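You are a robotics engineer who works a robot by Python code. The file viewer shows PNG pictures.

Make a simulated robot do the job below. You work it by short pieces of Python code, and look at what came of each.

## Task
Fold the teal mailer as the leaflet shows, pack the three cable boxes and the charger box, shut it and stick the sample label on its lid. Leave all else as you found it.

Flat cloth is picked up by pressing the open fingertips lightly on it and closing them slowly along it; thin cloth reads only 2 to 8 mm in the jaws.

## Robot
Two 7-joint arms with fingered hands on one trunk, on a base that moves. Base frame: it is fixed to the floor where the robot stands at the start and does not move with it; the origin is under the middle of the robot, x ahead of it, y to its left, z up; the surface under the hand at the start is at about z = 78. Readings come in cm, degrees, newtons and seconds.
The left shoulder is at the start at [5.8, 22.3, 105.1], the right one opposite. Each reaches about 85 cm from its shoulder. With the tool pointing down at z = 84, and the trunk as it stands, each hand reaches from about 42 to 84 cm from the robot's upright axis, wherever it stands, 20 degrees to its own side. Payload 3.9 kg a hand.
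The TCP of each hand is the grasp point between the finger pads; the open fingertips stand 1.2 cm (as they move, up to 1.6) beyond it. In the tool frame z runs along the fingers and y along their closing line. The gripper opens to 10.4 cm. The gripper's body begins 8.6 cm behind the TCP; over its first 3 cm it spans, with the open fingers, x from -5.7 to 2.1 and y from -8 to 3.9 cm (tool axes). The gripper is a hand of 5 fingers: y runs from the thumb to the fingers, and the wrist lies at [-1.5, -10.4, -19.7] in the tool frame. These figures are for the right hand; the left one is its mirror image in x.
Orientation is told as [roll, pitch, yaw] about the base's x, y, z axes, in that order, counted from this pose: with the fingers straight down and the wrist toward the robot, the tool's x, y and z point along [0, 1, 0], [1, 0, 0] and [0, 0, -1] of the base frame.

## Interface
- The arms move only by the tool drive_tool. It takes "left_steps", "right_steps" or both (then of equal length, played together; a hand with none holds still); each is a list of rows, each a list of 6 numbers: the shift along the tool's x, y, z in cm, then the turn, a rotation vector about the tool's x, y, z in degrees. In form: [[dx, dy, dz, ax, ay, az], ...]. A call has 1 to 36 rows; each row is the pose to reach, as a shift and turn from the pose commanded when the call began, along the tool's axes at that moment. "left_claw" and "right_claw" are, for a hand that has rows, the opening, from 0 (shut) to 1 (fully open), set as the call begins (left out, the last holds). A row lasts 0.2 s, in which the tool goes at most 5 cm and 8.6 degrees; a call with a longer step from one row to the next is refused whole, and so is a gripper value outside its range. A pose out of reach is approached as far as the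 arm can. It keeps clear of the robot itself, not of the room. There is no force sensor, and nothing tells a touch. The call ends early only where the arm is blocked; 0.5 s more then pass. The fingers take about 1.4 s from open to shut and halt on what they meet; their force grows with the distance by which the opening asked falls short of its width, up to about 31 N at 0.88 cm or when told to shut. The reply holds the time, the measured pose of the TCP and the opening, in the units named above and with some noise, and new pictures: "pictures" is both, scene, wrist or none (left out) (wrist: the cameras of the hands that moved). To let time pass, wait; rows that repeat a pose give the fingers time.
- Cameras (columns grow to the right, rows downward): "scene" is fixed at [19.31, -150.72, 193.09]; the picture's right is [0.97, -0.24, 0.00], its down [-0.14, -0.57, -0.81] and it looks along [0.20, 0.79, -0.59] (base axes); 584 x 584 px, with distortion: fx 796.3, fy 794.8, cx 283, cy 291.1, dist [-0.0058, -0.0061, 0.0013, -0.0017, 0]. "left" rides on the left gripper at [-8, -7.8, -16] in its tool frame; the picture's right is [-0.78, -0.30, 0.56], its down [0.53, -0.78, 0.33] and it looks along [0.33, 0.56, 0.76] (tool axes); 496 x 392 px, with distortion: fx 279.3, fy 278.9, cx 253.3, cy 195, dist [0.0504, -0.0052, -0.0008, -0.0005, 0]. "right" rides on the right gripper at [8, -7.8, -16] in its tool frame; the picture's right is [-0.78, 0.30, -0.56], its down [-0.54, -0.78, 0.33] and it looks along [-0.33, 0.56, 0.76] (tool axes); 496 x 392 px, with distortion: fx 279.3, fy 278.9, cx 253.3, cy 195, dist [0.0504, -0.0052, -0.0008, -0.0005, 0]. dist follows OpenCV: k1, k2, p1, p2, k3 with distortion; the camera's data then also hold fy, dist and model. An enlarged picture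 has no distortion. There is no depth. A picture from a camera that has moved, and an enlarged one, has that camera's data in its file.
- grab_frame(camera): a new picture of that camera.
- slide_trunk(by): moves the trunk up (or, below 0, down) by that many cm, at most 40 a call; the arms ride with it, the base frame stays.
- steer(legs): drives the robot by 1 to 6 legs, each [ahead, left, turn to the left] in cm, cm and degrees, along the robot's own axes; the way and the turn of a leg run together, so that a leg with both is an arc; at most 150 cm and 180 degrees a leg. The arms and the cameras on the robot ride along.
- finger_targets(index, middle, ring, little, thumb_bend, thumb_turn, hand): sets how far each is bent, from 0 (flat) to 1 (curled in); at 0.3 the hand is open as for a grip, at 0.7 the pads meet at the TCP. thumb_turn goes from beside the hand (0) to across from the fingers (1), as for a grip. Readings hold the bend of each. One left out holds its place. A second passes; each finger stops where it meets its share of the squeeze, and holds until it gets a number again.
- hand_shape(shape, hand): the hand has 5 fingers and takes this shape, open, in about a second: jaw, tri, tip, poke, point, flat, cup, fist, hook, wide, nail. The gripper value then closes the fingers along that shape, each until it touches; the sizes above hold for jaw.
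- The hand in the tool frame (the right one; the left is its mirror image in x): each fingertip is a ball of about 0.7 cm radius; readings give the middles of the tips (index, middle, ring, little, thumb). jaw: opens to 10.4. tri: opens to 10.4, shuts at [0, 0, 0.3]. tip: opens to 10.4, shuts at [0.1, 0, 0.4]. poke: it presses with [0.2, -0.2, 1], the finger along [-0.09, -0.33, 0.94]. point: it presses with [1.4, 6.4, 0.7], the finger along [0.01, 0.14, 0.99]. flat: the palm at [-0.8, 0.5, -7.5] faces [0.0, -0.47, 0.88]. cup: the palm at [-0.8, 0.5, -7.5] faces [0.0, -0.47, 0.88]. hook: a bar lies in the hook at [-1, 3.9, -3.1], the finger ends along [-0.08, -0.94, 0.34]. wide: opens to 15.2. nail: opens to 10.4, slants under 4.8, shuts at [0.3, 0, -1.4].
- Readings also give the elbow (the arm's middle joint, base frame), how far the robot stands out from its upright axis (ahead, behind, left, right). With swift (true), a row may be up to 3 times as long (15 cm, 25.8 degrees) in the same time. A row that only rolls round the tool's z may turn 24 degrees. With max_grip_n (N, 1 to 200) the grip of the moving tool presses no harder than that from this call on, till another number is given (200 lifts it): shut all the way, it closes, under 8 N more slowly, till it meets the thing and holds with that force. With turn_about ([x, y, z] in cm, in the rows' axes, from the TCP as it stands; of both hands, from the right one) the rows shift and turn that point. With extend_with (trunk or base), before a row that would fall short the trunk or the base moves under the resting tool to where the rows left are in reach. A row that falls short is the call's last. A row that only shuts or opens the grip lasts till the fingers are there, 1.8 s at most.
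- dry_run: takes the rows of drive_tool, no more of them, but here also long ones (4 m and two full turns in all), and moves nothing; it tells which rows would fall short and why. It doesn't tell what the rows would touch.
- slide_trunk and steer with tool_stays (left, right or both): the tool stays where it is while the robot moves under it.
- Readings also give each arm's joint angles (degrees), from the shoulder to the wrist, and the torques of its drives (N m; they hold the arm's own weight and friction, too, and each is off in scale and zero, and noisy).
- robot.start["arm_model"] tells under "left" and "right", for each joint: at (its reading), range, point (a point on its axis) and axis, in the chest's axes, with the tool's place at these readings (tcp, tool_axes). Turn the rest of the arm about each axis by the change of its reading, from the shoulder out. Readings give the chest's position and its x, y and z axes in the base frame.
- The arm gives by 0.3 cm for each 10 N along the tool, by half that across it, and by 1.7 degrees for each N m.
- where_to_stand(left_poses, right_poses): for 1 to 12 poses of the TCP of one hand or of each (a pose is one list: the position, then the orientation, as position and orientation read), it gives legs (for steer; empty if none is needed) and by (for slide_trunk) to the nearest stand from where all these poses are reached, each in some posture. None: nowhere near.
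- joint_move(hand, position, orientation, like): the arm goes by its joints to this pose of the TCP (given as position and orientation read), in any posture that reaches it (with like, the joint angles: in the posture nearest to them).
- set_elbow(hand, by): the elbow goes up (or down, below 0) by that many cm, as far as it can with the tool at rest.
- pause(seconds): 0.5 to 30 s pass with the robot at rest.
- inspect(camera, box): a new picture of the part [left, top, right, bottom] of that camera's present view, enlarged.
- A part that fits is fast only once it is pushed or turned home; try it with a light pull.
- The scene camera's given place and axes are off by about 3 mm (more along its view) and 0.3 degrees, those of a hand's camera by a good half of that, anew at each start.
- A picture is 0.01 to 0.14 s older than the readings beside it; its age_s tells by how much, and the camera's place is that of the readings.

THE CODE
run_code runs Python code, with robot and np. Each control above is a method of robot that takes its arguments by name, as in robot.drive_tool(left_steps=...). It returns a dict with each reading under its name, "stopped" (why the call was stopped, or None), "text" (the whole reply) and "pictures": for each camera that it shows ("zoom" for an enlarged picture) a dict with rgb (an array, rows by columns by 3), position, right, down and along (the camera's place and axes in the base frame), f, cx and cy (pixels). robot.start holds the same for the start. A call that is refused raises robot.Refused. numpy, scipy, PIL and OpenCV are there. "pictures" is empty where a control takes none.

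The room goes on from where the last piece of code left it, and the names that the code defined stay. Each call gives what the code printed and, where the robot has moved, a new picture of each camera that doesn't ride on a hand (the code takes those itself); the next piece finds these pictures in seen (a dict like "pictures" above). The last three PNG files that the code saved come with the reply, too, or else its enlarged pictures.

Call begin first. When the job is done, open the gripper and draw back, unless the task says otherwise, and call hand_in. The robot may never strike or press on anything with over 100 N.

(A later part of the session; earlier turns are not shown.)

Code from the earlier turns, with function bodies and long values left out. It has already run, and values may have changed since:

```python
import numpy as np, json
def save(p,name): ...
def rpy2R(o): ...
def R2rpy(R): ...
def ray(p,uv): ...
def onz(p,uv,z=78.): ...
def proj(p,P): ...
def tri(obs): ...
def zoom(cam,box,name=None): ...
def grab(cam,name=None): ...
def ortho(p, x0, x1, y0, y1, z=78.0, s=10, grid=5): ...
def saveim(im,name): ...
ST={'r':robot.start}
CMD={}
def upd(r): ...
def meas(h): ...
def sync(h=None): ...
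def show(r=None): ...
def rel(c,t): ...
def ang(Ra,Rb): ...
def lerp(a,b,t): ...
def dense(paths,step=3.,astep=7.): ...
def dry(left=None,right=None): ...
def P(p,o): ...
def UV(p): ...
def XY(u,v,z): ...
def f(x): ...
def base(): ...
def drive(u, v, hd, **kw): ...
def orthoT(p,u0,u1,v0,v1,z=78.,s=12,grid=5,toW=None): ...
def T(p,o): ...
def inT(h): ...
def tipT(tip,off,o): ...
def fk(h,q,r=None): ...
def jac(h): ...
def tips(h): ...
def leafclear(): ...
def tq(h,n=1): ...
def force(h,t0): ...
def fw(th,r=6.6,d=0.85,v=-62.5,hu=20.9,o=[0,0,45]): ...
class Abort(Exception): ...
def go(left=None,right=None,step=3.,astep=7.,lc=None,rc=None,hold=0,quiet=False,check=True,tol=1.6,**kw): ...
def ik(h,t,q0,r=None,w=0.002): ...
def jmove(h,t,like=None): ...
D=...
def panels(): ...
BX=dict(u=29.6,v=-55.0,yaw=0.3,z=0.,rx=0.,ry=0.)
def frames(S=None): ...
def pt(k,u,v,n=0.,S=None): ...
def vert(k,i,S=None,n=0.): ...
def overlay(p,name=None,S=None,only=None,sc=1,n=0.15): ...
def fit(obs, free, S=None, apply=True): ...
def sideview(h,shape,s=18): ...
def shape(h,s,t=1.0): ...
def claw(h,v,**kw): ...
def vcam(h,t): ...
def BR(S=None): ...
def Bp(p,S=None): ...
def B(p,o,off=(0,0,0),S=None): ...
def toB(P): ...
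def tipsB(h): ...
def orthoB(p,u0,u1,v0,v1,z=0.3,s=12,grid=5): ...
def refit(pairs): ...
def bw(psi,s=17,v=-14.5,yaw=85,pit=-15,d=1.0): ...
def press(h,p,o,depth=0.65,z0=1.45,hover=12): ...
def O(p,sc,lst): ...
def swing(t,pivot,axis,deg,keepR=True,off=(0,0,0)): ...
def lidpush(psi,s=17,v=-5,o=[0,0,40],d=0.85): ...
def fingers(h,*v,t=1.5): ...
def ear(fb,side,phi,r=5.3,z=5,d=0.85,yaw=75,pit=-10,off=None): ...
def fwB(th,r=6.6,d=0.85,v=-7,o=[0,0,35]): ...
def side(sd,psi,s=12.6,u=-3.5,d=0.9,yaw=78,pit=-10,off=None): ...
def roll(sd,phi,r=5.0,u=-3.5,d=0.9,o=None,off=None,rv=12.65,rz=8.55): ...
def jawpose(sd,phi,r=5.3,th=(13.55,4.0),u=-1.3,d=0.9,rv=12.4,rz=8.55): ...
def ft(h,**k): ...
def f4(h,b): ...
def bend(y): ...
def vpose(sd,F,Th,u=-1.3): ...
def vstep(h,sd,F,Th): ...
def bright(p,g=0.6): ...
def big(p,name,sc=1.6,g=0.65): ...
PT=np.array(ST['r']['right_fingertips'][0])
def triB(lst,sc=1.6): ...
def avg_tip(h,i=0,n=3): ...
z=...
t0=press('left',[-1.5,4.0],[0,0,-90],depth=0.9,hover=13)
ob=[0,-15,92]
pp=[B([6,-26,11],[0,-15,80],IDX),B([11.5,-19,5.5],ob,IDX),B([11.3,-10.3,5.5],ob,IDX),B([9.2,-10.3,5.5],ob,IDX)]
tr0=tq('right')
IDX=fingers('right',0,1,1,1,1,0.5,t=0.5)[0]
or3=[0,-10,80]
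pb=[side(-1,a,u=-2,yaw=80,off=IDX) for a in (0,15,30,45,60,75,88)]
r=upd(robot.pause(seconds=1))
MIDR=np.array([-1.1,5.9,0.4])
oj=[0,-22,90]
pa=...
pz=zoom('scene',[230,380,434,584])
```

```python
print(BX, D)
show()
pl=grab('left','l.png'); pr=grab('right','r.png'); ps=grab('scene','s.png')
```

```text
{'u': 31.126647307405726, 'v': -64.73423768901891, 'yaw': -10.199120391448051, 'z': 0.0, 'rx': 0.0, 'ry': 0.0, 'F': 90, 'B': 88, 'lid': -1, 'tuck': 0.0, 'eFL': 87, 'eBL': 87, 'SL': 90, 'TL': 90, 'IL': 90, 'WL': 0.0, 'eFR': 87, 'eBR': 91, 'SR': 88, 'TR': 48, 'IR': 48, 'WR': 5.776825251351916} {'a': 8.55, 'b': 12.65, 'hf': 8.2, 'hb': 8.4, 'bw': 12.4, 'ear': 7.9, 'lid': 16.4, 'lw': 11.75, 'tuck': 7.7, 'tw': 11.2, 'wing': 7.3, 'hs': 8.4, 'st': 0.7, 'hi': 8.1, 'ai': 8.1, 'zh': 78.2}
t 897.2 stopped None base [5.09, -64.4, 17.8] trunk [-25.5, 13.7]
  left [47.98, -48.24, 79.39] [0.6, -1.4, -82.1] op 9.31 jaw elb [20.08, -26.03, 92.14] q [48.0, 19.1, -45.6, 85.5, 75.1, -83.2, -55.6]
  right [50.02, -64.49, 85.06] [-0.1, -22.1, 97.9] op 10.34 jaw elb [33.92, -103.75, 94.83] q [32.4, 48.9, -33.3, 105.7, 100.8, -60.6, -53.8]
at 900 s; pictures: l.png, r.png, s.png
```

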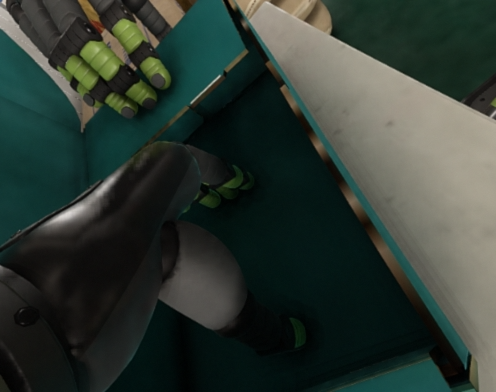

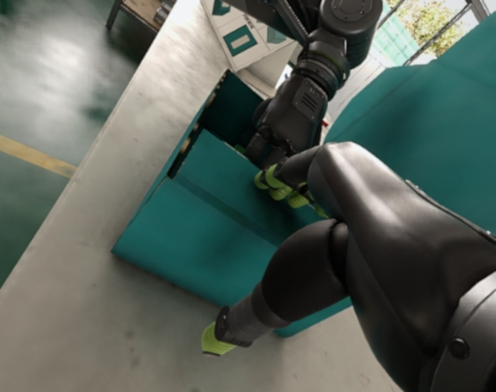

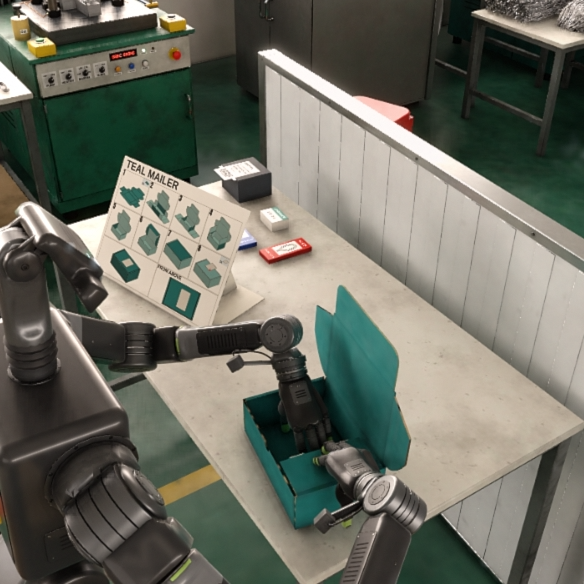

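```python
for F,Th in [((7,8.7),(17,4.4)), ((6.9,8.3),(15.2,4.1)), ((6.7,7.6),(13.9,3.9)), ((6.6,6.6),(13.7,3.7)), ((6.7,5.6),(13.7,3.5))]:
    vstep('right',-1,F,Th)
print(force('left',t0))
pl=grab('left','l.png'); pr=grab('right','r.png')
```

```text
(7, 8.7) h 5.4 tips [ -6.44   9.03  -6.65   8.73  -6.93   9.14 -16.95   4.48] [0.3, 0.33, 0.33, 0.33, 0.33, 0.97] 0.1 deg 0.04
(6.9, 8.3) h 4.7 tips [ -6.82   8.38  -7.06   8.27  -6.87   8.97 -15.47   4.24] [0.39, 0.41, 0.39, 0.4, 0.39, 0.97] 0.3 deg 0.09
(6.7, 7.6) h 4.0 tips [ -6.51   7.56  -6.48   7.52  -6.64   7.87 -14.04   3.76] [0.44, 0.43, 0.44, 0.44, 0.44, 0.98] 0.2 deg -0.07
(6.6, 6.6) h 3.8 tips [ -6.34   6.7   -6.47   6.86  -6.51   7.1  -13.92   3.82] [0.44, 0.46, 0.45, 0.45, 0.45, 0.98] 0.2 deg 0.15
(6.7, 5.6) h 3.7 tips [ -6.31   5.72  -6.52   5.38  -6.61   5.99 -13.81   3.54] [0.45, 0.46, 0.47, 0.48, 0.47, 0.98] 0.3 deg 0.04
[ 0.78 -1.31 14.02]
at 923 s; pictures: scene, l.png, r.png
```

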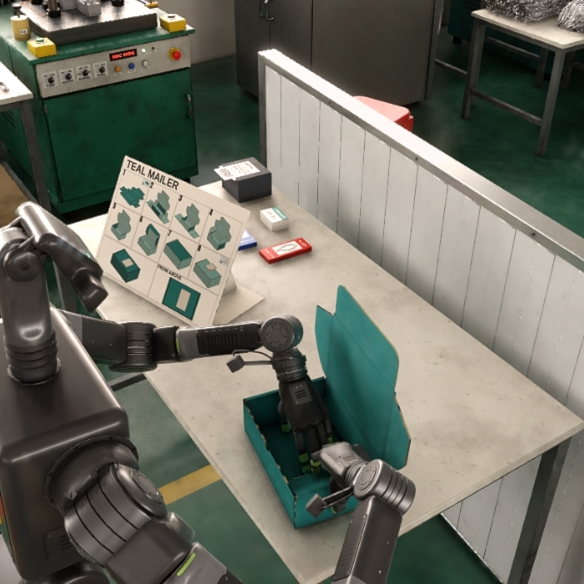

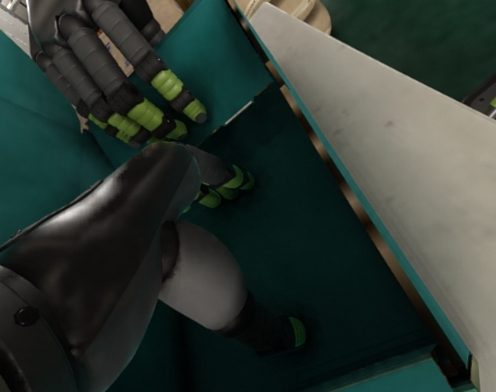

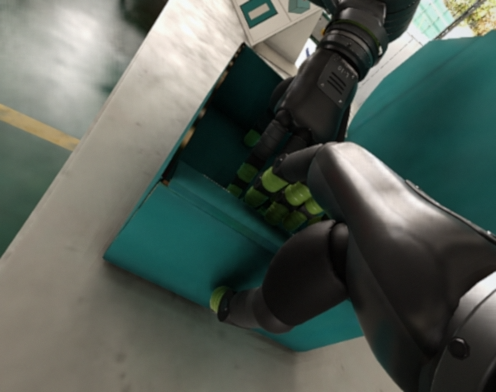

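```python
for F,Th in [((7.1,4.7),(13.7,3.4)), ((7.6,4.1),(13.65,3.2)), ((8.3,3.5),(13.6,2.9)), ((9.3,2.9),(13.6,2.7)), ((10.1,2.6),(13.65,2.55))]:
    vstep('right',-1,F,Th)
print(force('left',t0))
pl=grab('left','l.png'); pr=grab('right','r.png')
```

```text
(7.1, 4.7) h 3.4 tips [ -7.08   4.79  -7.14   4.78  -6.81   5.12 -13.69   3.46] [0.52, 0.51, 0.49, 0.49, 0.49, 0.98] 0.4 deg 0.09
(7.6, 4.1) h 3.1 tips [ -7.71   3.94  -7.84   4.17  -7.31   4.54 -13.65   3.24] [0.55, 0.56, 0.51, 0.51, 0.51, 0.98] 0.4 deg -0.02
(8.3, 3.5) h 2.7 tips [ -8.68   3.47  -8.56   3.49  -8.26   3.88 -13.85   2.97] [0.58, 0.57, 0.55, 0.54, 0.54, 0.98] 0.4 deg 0.04
(9.3, 2.9) h 2.2 tips [ -9.28   2.87  -9.48   2.8   -9.01   3.36 -13.76   2.74] [0.59, 0.6, 0.58, 0.58, 0.57, 0.98] 0.1 deg 0.0
(10.1, 2.6) h 1.8 tips [ -9.74   2.76  -9.74   2.67  -9.63   3.11 -13.54   2.84] [0.62, 0.61, 0.61, 0.61, 0.6, 0.98] 0.3 deg 0.18
[ 0.99 -2.56 14.53]
at 947 s; pictures: scene, l.png, r.png
```

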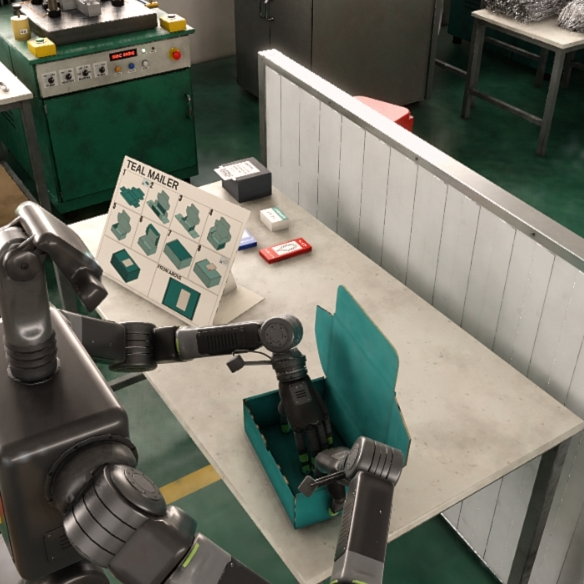

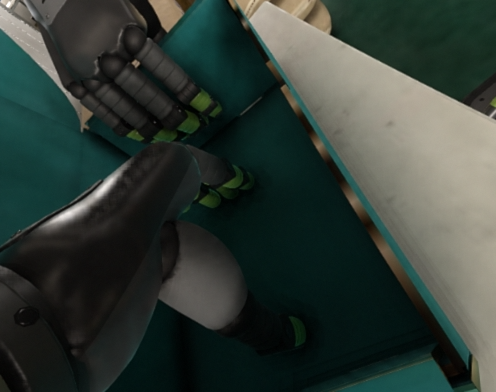

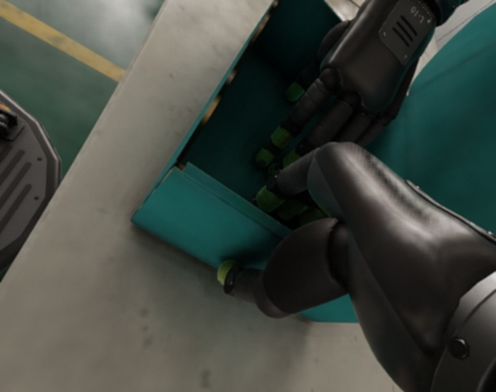

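```python
for F,Th in [((10.7,2.5),(13.65,2.5)), ((11.2,2.5),(13.5,2.5))]:
    vstep('right',-1,F,Th)
print(force('left',t0))
pl=grab('left','l.png'); pr=grab('right','r.png')
z=zoom('left',[170,20,310,160]); saveim(bright(z),'z.png')
```

```text
(10.7, 2.5) h 1.5 tips [-10.13   2.67 -10.12   2.75 -10.16   3.12 -13.78   2.94] [0.62, 0.62, 0.64, 0.64, 0.59, 1.0] 0.9 deg 0.23
(11.2, 2.5) h 1.2 tips [-10.12   2.63 -10.14   2.64 -10.29   3.03 -13.8    2.64] [0.6, 0.61, 0.62, 0.66, 0.68, 1.0] 0.4 deg 0.33
[-0.   -3.67 14.29]
Traceback (most recent call last):
  File "code112", line 5, in <module>
    z=zoom('left',[170,20,310,160]); saveim(bright(z),'z.png')
                                     ~~~~~~^^^^^^^^^^^^^^^^^^^
  File "code2", line 53, in saveim
    def saveim(im,name): Image.fromarray(im).save(name)
                         ~~~~~~~~~~~~~~~^^^^
AttributeError: 'dict' object has no attribute '__array_interface__'
at 957 s; pictures: scene, l.png, r.png
```

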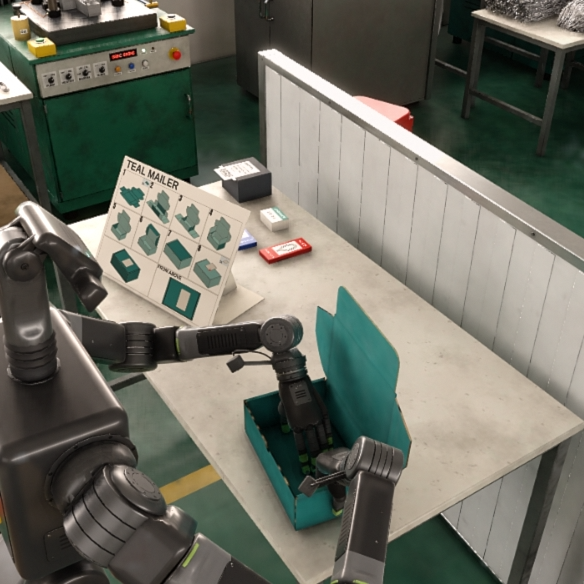

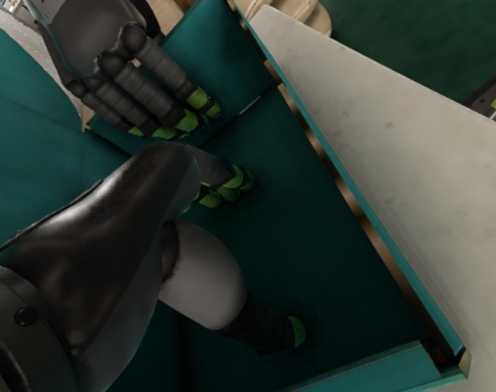

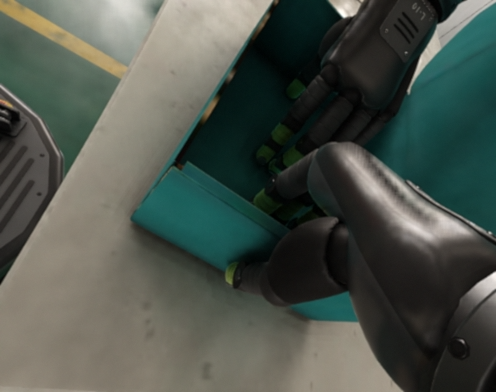

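```python
z=zoom('left',[170,20,310,160]); save(bright(z),'z.png')
overlay(pl,'ol.png',sc=2,only=None)
print(tipsB('right'), ST['r']['right_bend'], toB(meas('right')[0]), toB(CMD['right'][0]))
```

```text
[[ -1.74 -10.12   2.63]
 [ -0.12 -10.14   2.64]
 [  1.58 -10.29   3.03]
 [  2.98 -10.47   4.49]
 [ -1.11 -13.8    2.64]] [0.6, 0.61, 0.62, 0.66, 0.68, 1.0] [ -1.2  -11.89   3.21] [ -1.3  -12.35   2.88]
at 959 s; pictures: z.png, ol.png
```

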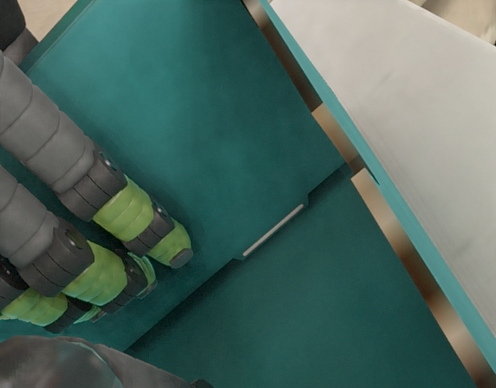

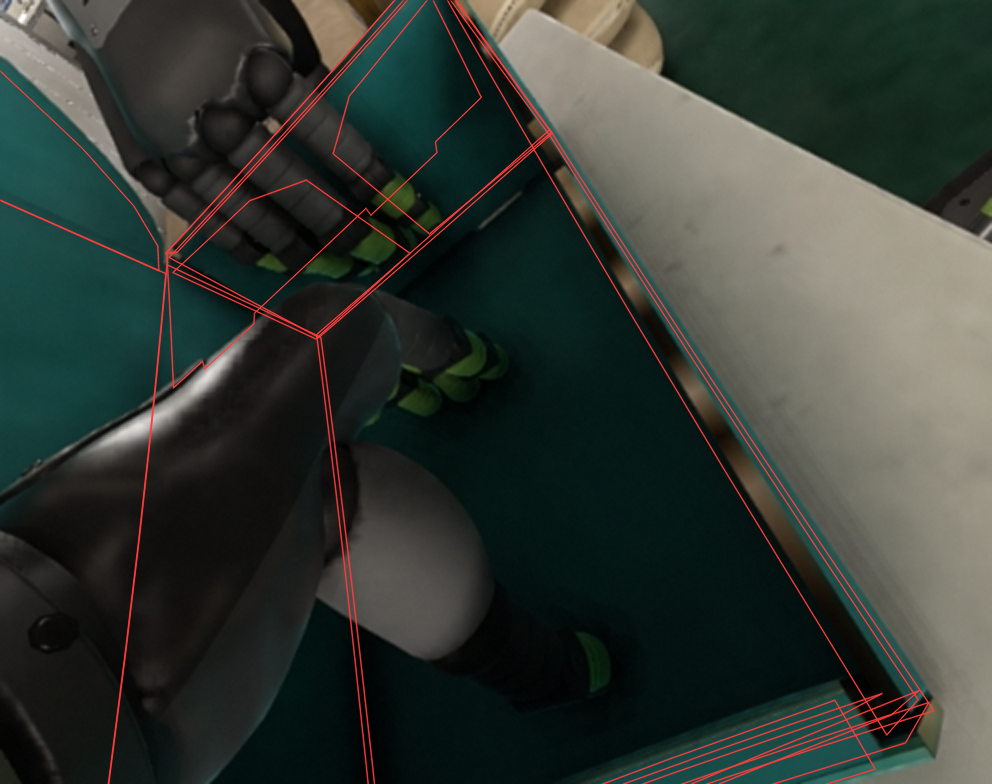

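```python
r=f4('right',0.70); print(r['right_bend'],tipsB('right')[:,1:].ravel(),toB(meas('right')[0]))
r=f4('right',0.74); print(r['right_bend'],tipsB('right')[:,1:].ravel(),toB(meas('right')[0]))
print(force('left',t0))
pl=grab('left','l.png'); pr=grab('right','r.png')
z=zoom('left',[170,20,310,160]); save(bright(z),'z.png')
```

```text
[0.62, 0.63, 0.65, 0.7, 0.7, 1.0] [-10.52   2.62 -10.54   2.6  -10.61   2.98 -10.88   4.62 -13.92   2.59] [ -1.18 -11.95   3.23]
[0.69, 0.69, 0.7, 0.74, 0.7, 1.0] [-11.23   2.69 -11.28   2.65 -11.32   3.11 -11.82   4.8  -14.24   2.5 ] [ -1.21 -12.06   3.07]
[-0.2  -4.01 13.85]
at 964 s; pictures: scene, l.png, r.png, z.png
```

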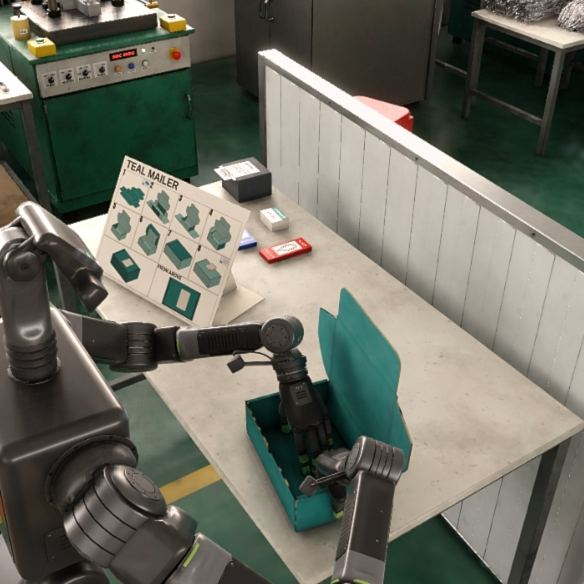

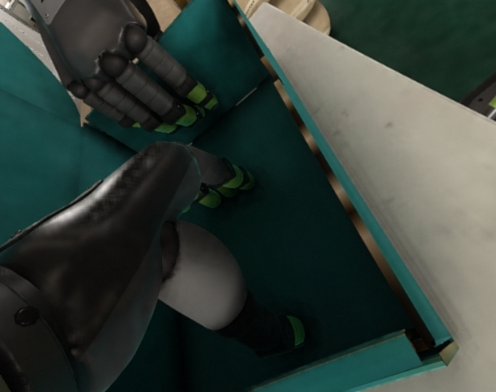

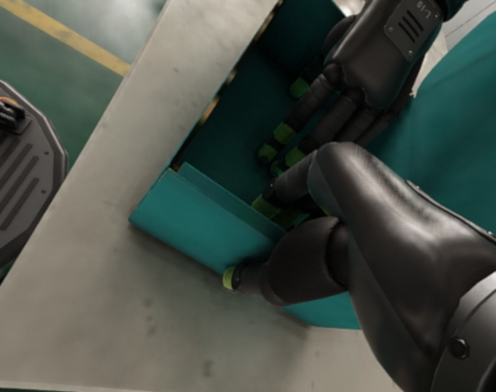

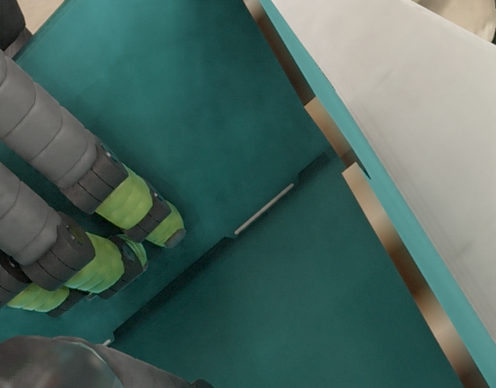

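```python
BX.update(SR=90,TR=90,IR=90)
overlay(pl,'ol.png',sc=2,only=['floor','F','B','SR','SL','TR','TL'] if 'floor' in panels() else None)
overlay(pr,'or.png',sc=2,only=['floor','F','B','SR','SL','TR','TL'] if 'floor' in panels() else None)
for k,v in panels().items(): print(k,v[0],v[3])
```

```text
floor None [(-8.55, -12.65), (-8.55, 12.65), (8.55, 12.65), (8.55, -12.65)]
F floor [(-8.55, -12.4), (-16.75, -12.4), (-16.75, 12.4), (-8.55, 12.4)]
B floor [(8.55, -12.4), (16.950000000000003, -12.4), (16.950000000000003, 12.4), (8.55, 12.4)]
lid B [(16.950000000000003, -11.75), (33.35, -11.75), (33.35, 11.75), (16.950000000000003, 11.75)]
tuck lid [(33.35, -11.2), (39.050000000000004, -11.2), (40.45, -10.6), (41.050000000000004, -9.2), (41.050000000000004, 9.2), (40.45, 10.6), (39.050000000000004, 11.2), (33.35, 11.2)]
eFL F [(-8.8, 12.4), (-8.8, 20.3), (-15.05, 20.3), (-16.2, 17.900000000000002), (-16.6, 12.4)]
eBL B [(8.8, 12.4), (8.8, 20.3), (15.05, 20.3), (16.2, 17.900000000000002), (16.6, 12.4)]
SL floor [(-8.55, 12.65), (-8.55, 21.05), (8.55, 21.05), (8.55, 12.65)]
TL SL [(-8.1, 21.05), (-8.1, 21.75), (8.1, 21.75), (8.1, 21.05)]
IL TL [(-8.1, 21.75), (-7.85, 29.85), (-6, 29.85), (-5.9, 30.3), (-3, 30.3), (-2.9, 29.85), (2.9, 29.85), (3, 30.3), (5.9, 30.3), (6, 29.85), (7.85, 29.85), (8.1, 21.75)]
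WL lid [(17.250000000000004, 11.75), (17.450000000000003, 13.25), (18.650000000000002, 15.05), (20.950000000000003, 17.05), (24.150000000000002, 19.05), (30.05, 19.05), (32.65, 11.75)]
eFR F [(-8.8, -12.4), (-8.8, -20.3), (-15.05, -20.3), (-16.2, -17.900000000000002), (-16.6, -12.4)]
eBR B [(8.8, -12.4), (8.8, -20.3), (15.05, -20.3), (16.2, -17.900000000000002), (16.6, -12.4)]
SR floor [(-8.55, -12.65), (-8.55, -21.05), (8.55, -21.05), (8.55, -12.65)]
TR SR [(-8.1, -21.05), (-8.1, -21.75), (8.1, -21.75), (8.1, -21.05)]
IR TR [(-8.1, -21.75), (-7.85, -29.85), (-6, -29.85), (-5.9, -30.3), (-3, -30.3), (-2.9, -29.85), (2.9, -29.85), (3, -30.3), (5.9, -30.3), (6, -29.85), (7.85, -29.85), (8.1, -21.75)]
WR lid [(17.250000000000004, -11.75), (17.450000000000003, -13.25), (18.650000000000002, -15.05), (20.950000000000003, -17.05), (24.150000000000002, -19.05), (30.05, -19.05), (32.65, -11.75)]
at 964 s; pictures: ol.png, or.png
```

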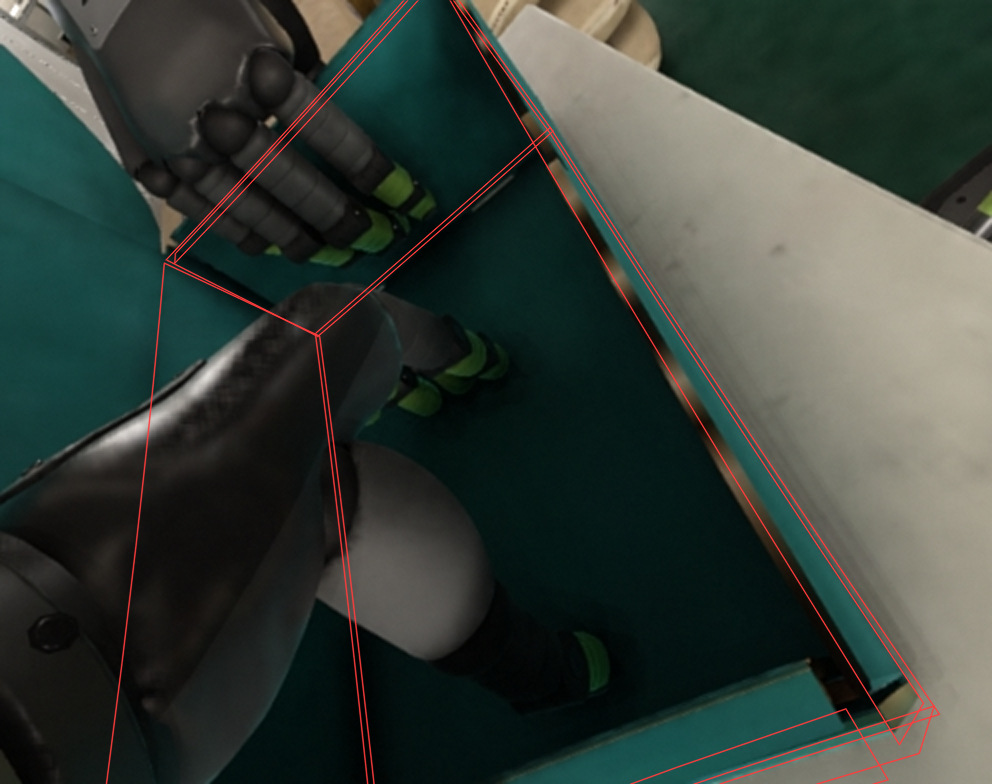

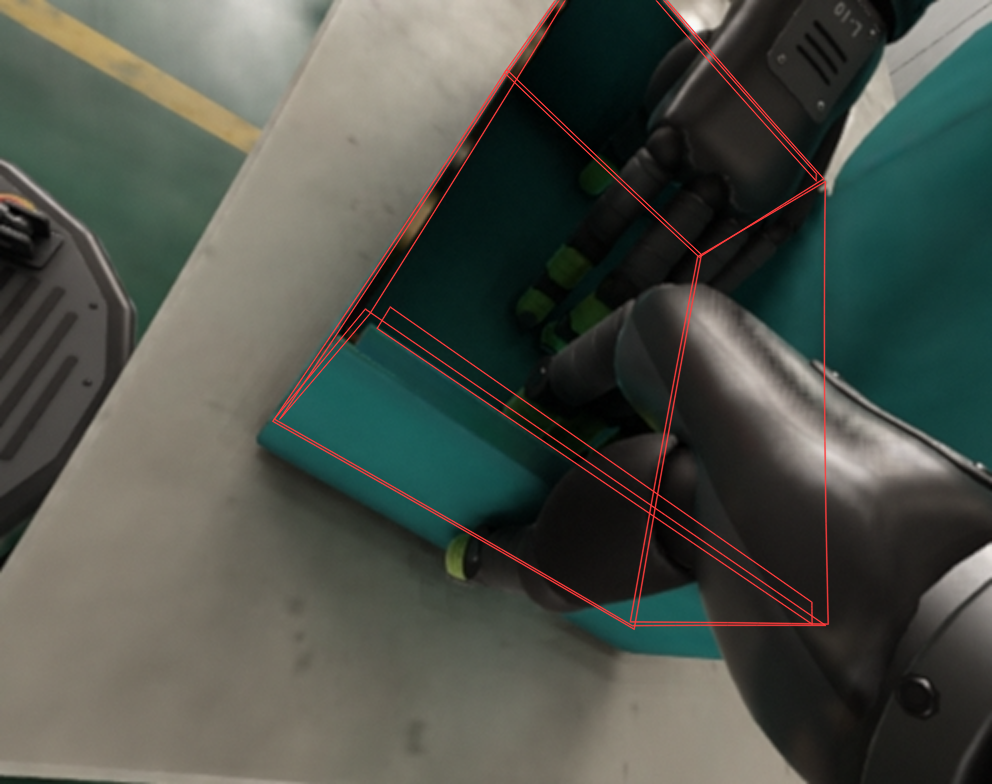

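```python
r=claw('right',0.0); r=ST['r']; print(r['right_bend'],r['right_opening'],tipsB('right')[:,1:].ravel(),toB(meas('right')[0]))
print(force('left',t0))
pl=grab('left'); pr=grab('right')
sel=['floor','F','B','SR','SL','TR','TL']
overlay(pl,'ol.png',sc=2,only=sel);overlay(pr,'or.png',sc=2,only=sel)
z=zoom('left',[170,20,310,160]); save(bright(z),'z.png')
```

```text
[0.71, 0.7, 0.7, 0.69, 0.7, 1.0] 0.06 [-11.85   2.61 -11.74   2.61 -11.73   2.9  -11.35   4.15 -13.58   2.53] [ -1.22 -12.45   2.9 ]
[ 0.97 -4.99 13.49]
at 968 s; pictures: scene, ol.png, or.png, z.png
```

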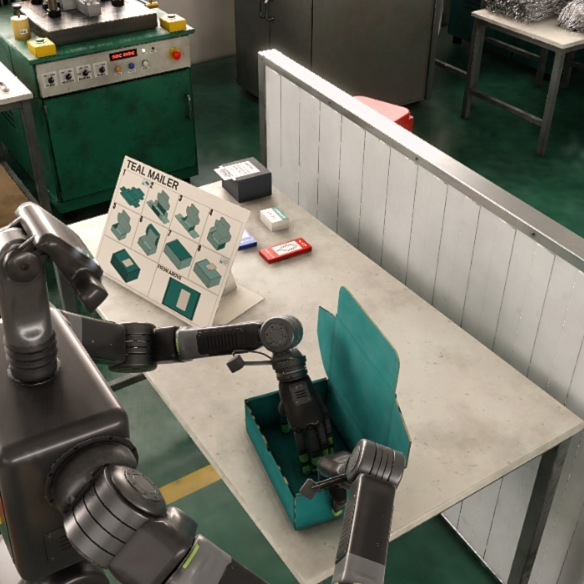

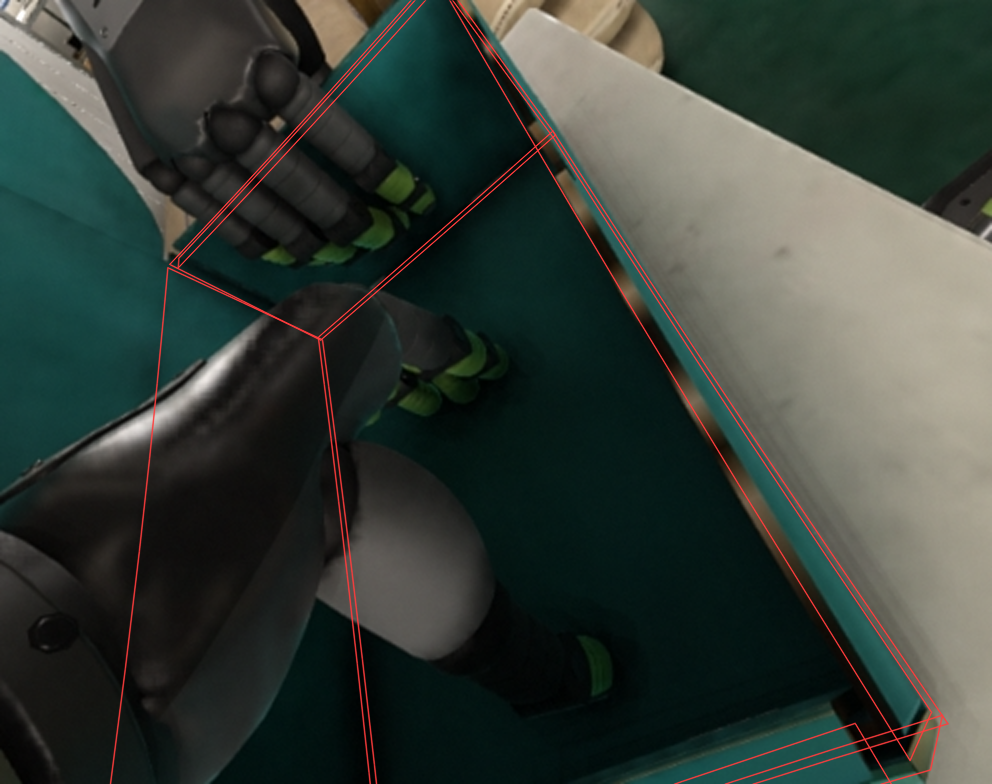

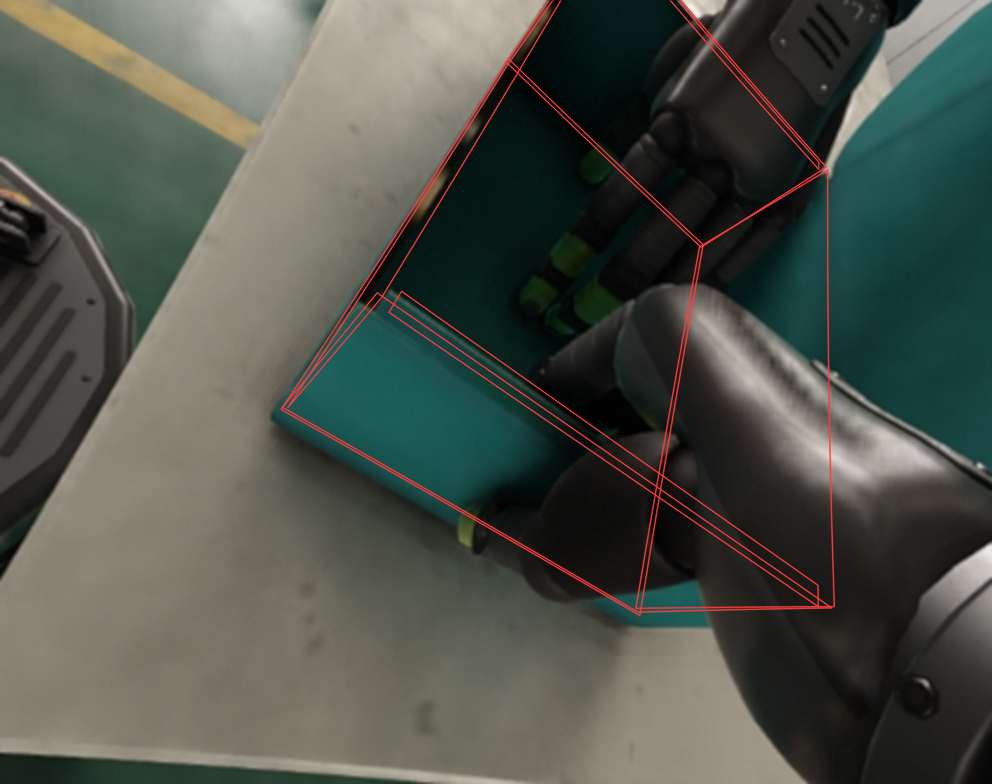

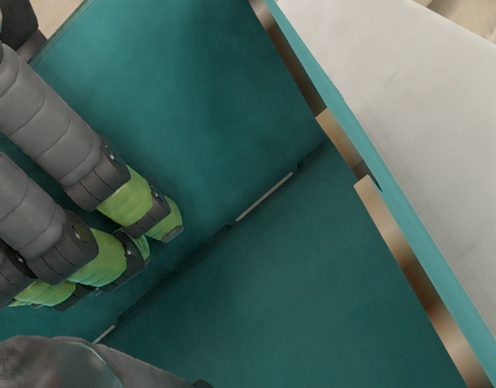

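```python
print(PT)
PTL=np.array([-PT[0],PT[1],PT[2]])
go(left=B([-1.5,4.0,3],[0,0,-90]),step=0.5,quiet=True)
go(left=B([-2.5,4.0,14],[0,0,-90]))
shape('left','point')
tg=B([-5.8,-11.95,12.5],[0,12,-42],PTL)
print(dry(left=[B([-5.8,-6,15],[0,12,-42],PTL),tg]) if 'dry' in globals() else '')
print(toB(tg[0]))
pl=grab('left','l.png')
```

```text
[ 1.39  6.31 -0.05]
  left at [ 29.51 -60.33  91.76] [  -0.1    0.  -100.1] err [ 0.14  0.02 -0.29] 0.1 deg op 9.79
every row is in reach
left fingertips at the last pose, as now bent (base frame): [[45.7, -64.5, 90.2], [42.3, -59.4, 97.3], [43.0, -58.0, 97.8], [43.8, -57.1, 98.3], [43.4, -63.4, 93.5]]
[-9.46 -6.78 13.76]
at 976 s; pictures: scene, l.png
```

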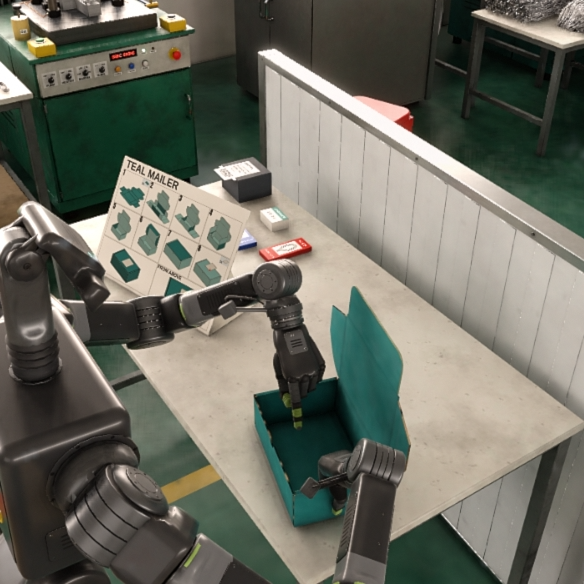

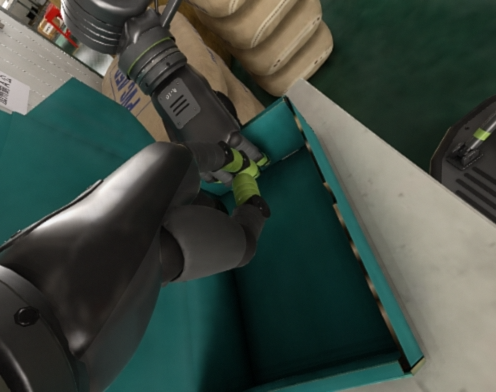

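```python
pr=grab('right'); ps=grab('scene')
overlay(bright(pl),'ol.png',sc=2,only=sel);overlay(pr,'or.png',sc=2,only=sel)
z=zoom('scene',[230,370,400,540]); overlay(z,'oz.png',only=sel+['lid'])
print(tipsB('right'))
```

```text
[[ -1.53 -11.62   2.45]
 [  0.19 -11.62   2.58]
 [  1.77 -11.74   2.95]
 [  3.2  -11.64   4.18]
 [ -0.96 -13.46   2.44]]
at 976 s; pictures: ol.png, or.png, oz.png
```

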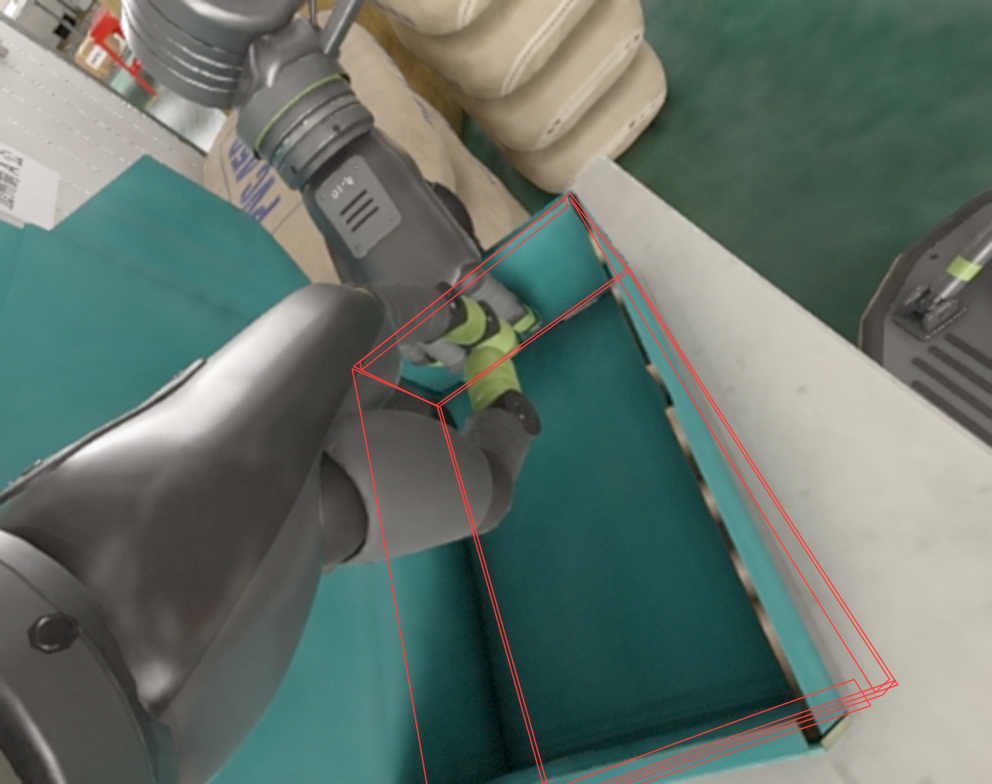

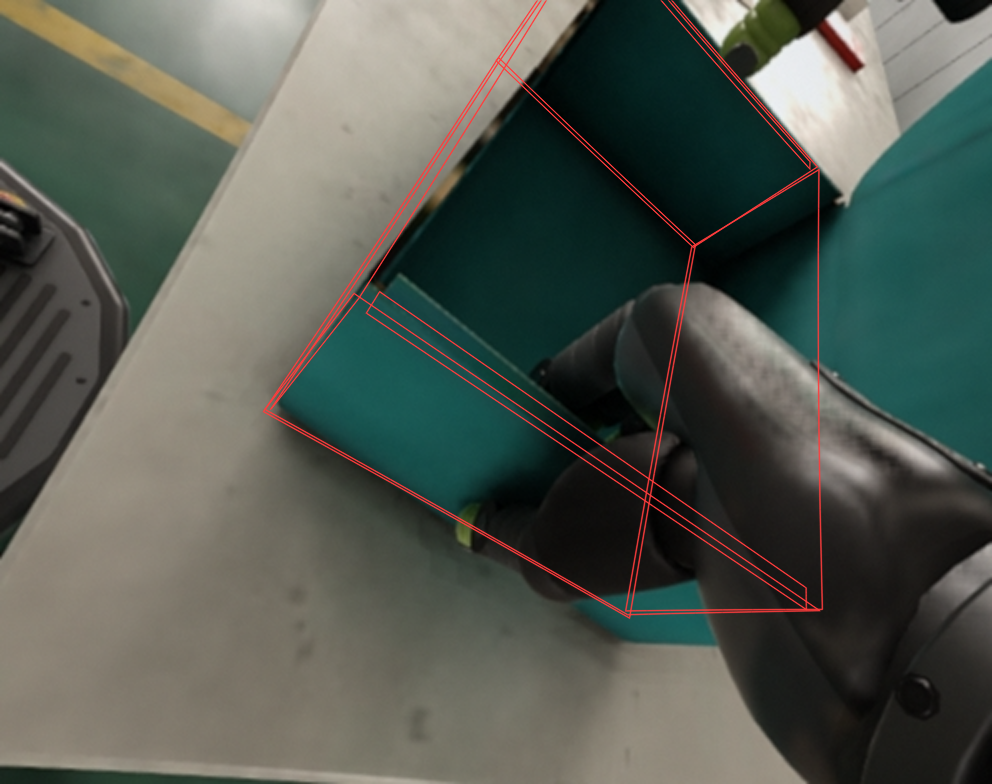

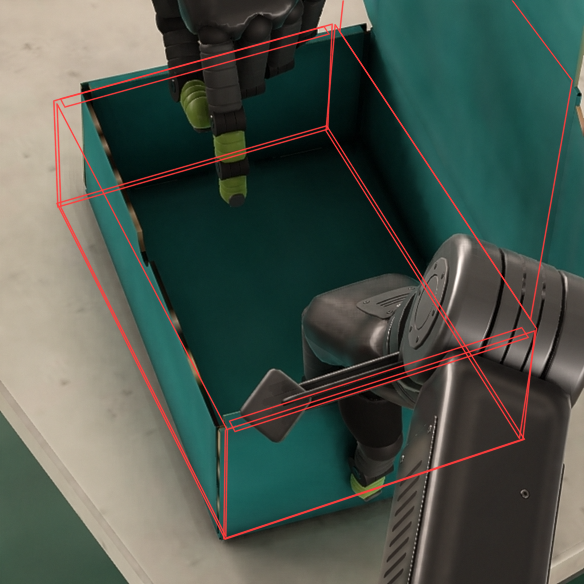

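```python
fit(O(pl,2,[((843,735),'SL',1),((568,192),'SR',1)])+O(pr,2,[((365,287),'SR',1),((843,200),'SL',2),((274,403),'SR',0)])+O(z,1,[((82,86),'SL',1),((222,420),'SR',1),((368,26),'SL',2),((220,537),'SR',0)]),['u','v','yaw'])
print(tipsB('right'))
go(left=[B([-5.8,-6,15],[0,12,-37],PTL),B([-5.8,-11.95,11.5],[0,12,-37],PTL)])
print(tipsB('left')[0])
pl=grab('left'); pr=grab('right'); 
overlay(bright(pl),'ol.png',sc=2,only=sel);overlay(pr,'or.png',sc=2,only=sel)
z=zoom('scene',[260,420,380,540],'z.png')
```

```text
{'u': 32.0, 'v': -65.1, 'yaw': -14.35} res cm [-0.62 -0.19  0.23  0.34 -0.03 -0.15 -0.48 -0.24 -0.05 -0.15  0.01  0.09  0.01  0.13 -0.1  -0.05  0.04 -0.3 ]
[[ -1.63 -11.56   2.45]
 [  0.09 -11.43   2.58]
 [  1.68 -11.44   2.95]
 [  3.1  -11.24   4.18]
 [ -0.92 -13.35   2.44]]
  left at [ 20.91 -69.5   90.54] [  0.1  12.1 -51.7] err [ 0.26  0.05 -0.27] 0.4 deg op 0.0
[ -5.63 -11.88  11.2 ]
at 978 s; pictures: scene, ol.png, or.png, z.png
```

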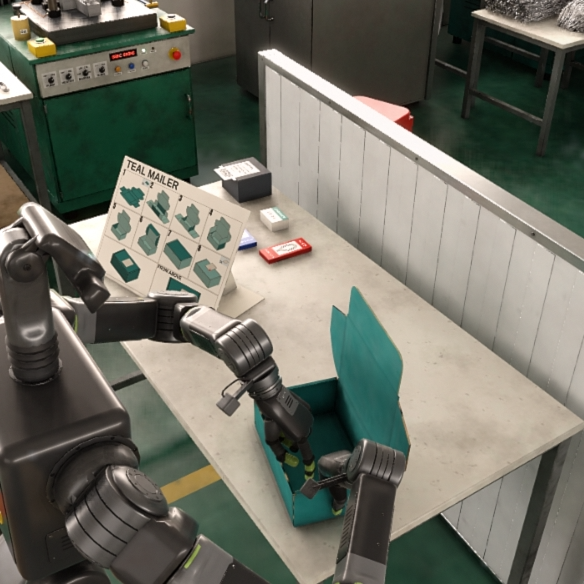

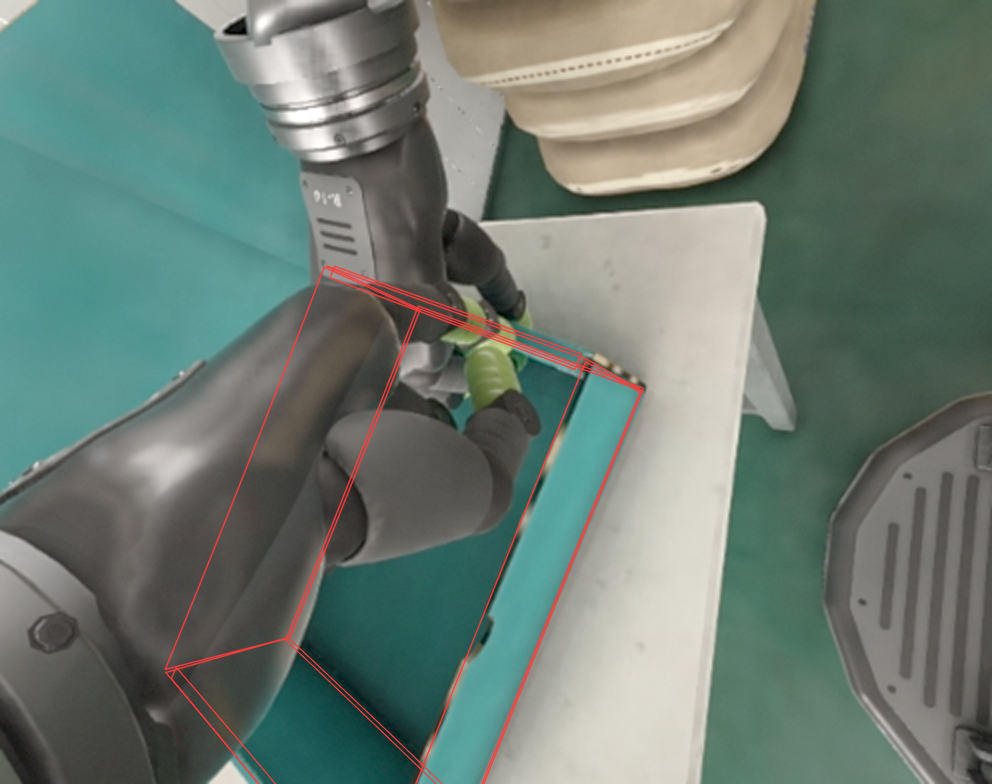

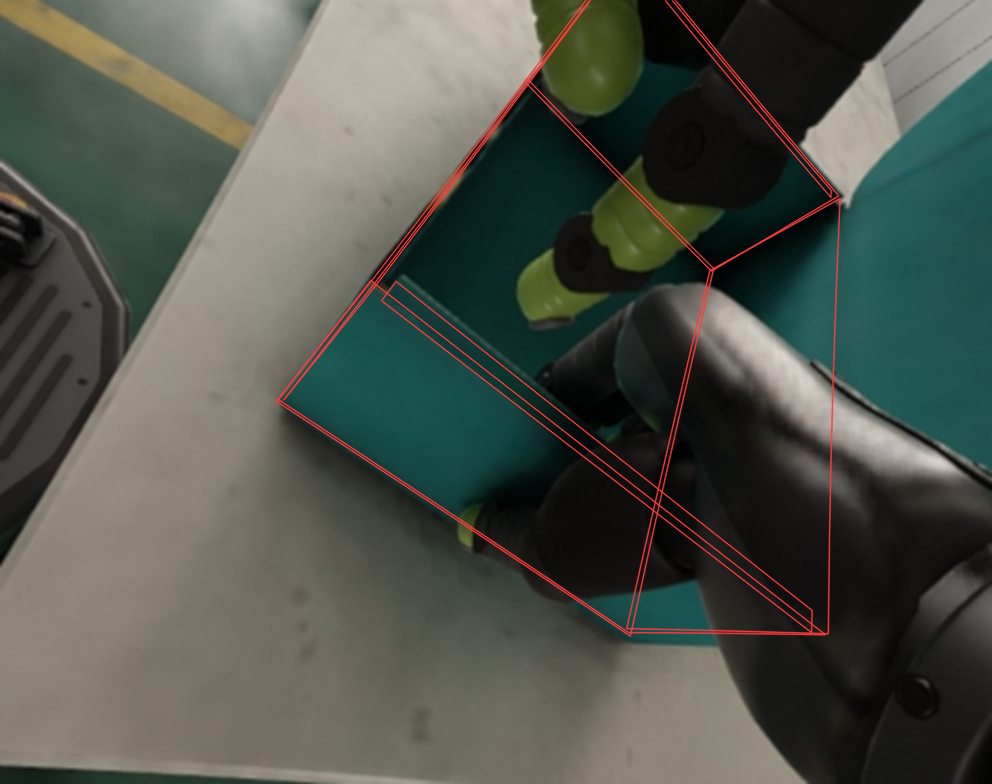

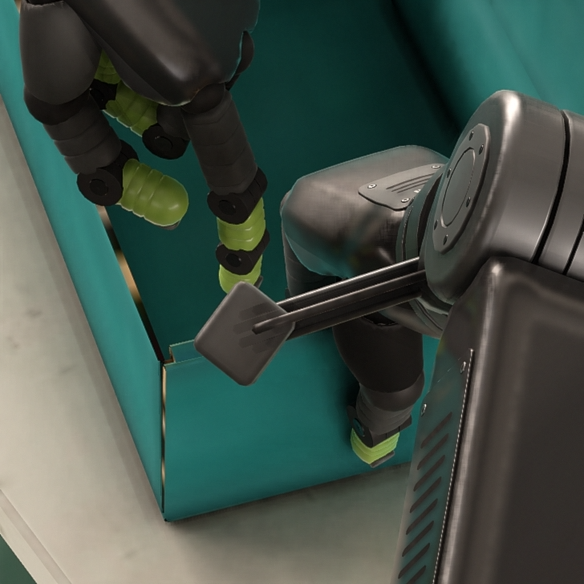

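```python
oL=[0,12,-37]
go(left=B([-5.8,-12.0,10.2],oL,PTL),quiet=True); t1=tq('left')
for zz in (9.7,9.3,8.9,8.6):
    go(left=B([-5.8,-12.0,zz],oL,PTL),step=0.4,quiet=True); f=force('left',t1); print(zz,f,tipsB('left')[0],ST['r']['left_bend'])
    if f[2]>16: break
pr=grab('right','r.png'); z=zoom('right',[150,90,330,240],'z.png');z=zoom('scene',[280,460,350,530],'z2.png')
```

```text
9.7 [-0.06 -0.07 -0.15] [ -5.68 -12.02   9.42] [0.29, 1.0, 1.0, 1.0, 0.98, 0.87]
9.3 [-0.39  2.04  4.56] [ -5.68 -12.16   9.22] [0.29, 1.0, 1.0, 1.0, 0.98, 0.87]
8.9 [ 0.22 -0.38  8.9 ] [ -5.69 -12.     9.3 ] [0.29, 1.0, 1.0, 1.0, 0.98, 0.87]
8.6 [ 0.2   0.09 11.89] [ -5.7  -12.19   9.32] [0.29, 1.0, 1.0, 1.0, 0.98, 0.87]
at 981 s; pictures: scene, r.png, z.png, z2.png
```

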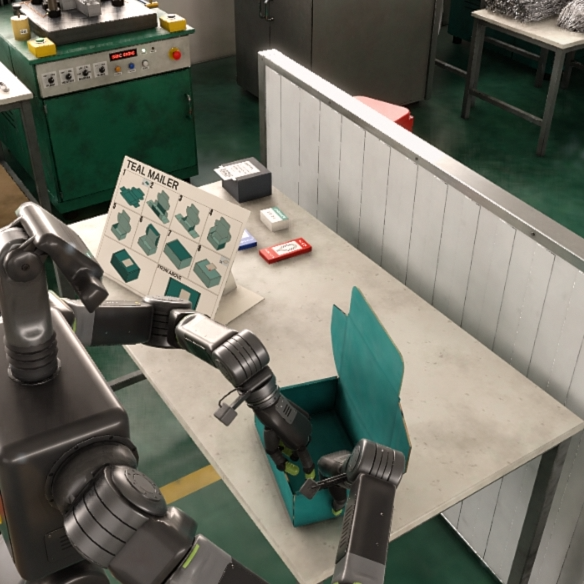

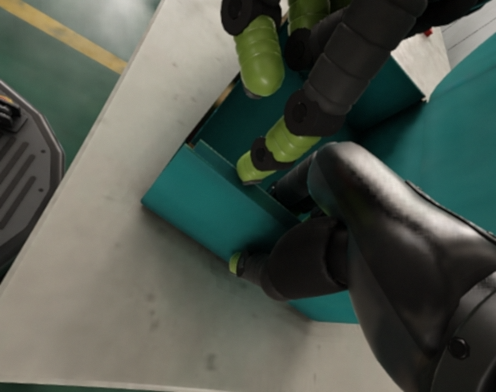

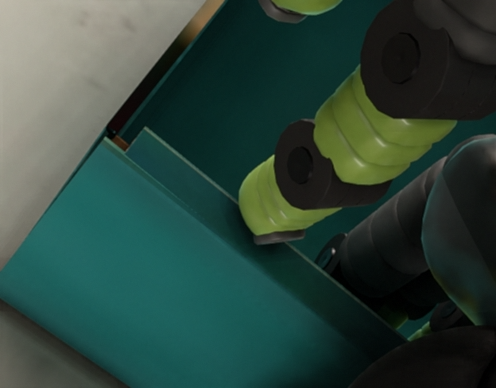

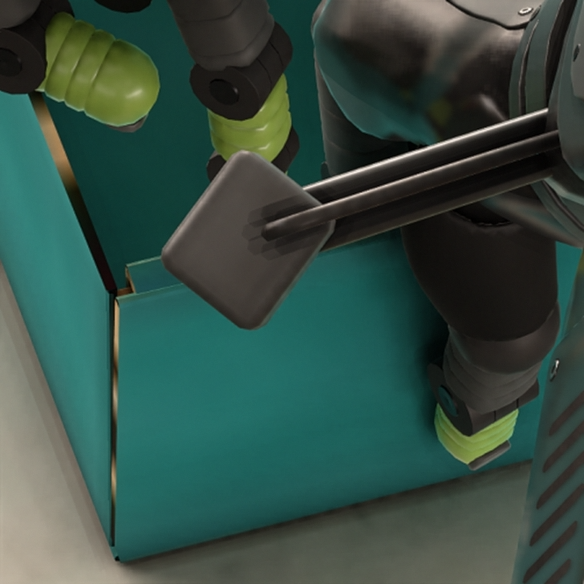

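```python
for zz in (8.35,8.1):
    go(left=B([-5.8,-12.0,zz],oL,PTL),step=0.4,quiet=True); f=force('left',t1); print(zz,f,avg_tip('left') if False else tipsB('left')[0])
for b in (0.66,0.63,0.60,0.57):
    r=ft('right',index=b,middle=b,ring=b,little=b,thumb_bend=b); print(b,r['right_bend'],tipsB('right')[:,1],force('left',t1),tipsB('left')[0])
pr=grab('right','r.png'); z=zoom('right',[150,90,330,240],'z.png');pl=grab('left','l.png')
```

```text
8.35 [-0.13 -0.62 14.36] [ -5.75 -12.15   9.27]
8.1 [-0.76 -0.18 16.85] [ -5.74 -12.29   9.17]
0.66 [0.65, 0.66, 0.67, 0.66, 0.68, 1.0] [-11.17 -11.24 -11.02 -10.73 -13.74] [ 0.19 -0.99 15.68] [ -5.58 -11.77   9.33]
0.63 [0.63, 0.63, 0.63, 0.63, 0.62, 1.0] [-10.65 -10.51 -10.45 -10.15 -14.1 ] [-0.91 -0.5  15.7 ] [ -5.57 -11.98   9.24]
0.6 [0.59, 0.6, 0.6, 0.6, 0.61, 1.0] [-10.33 -10.24 -10.11  -9.71 -14.06] [ 0.32 -1.26 15.44] [ -5.48 -12.14   9.21]
0.57 [0.56, 0.56, 0.56, 0.56, 0.58, 1.0] [ -9.81  -9.71  -9.46  -9.11 -14.52] [ 0.34 -1.13 15.21] [ -5.46 -12.13   9.21]
at 988 s; pictures: scene, r.png, z.png, l.png
```

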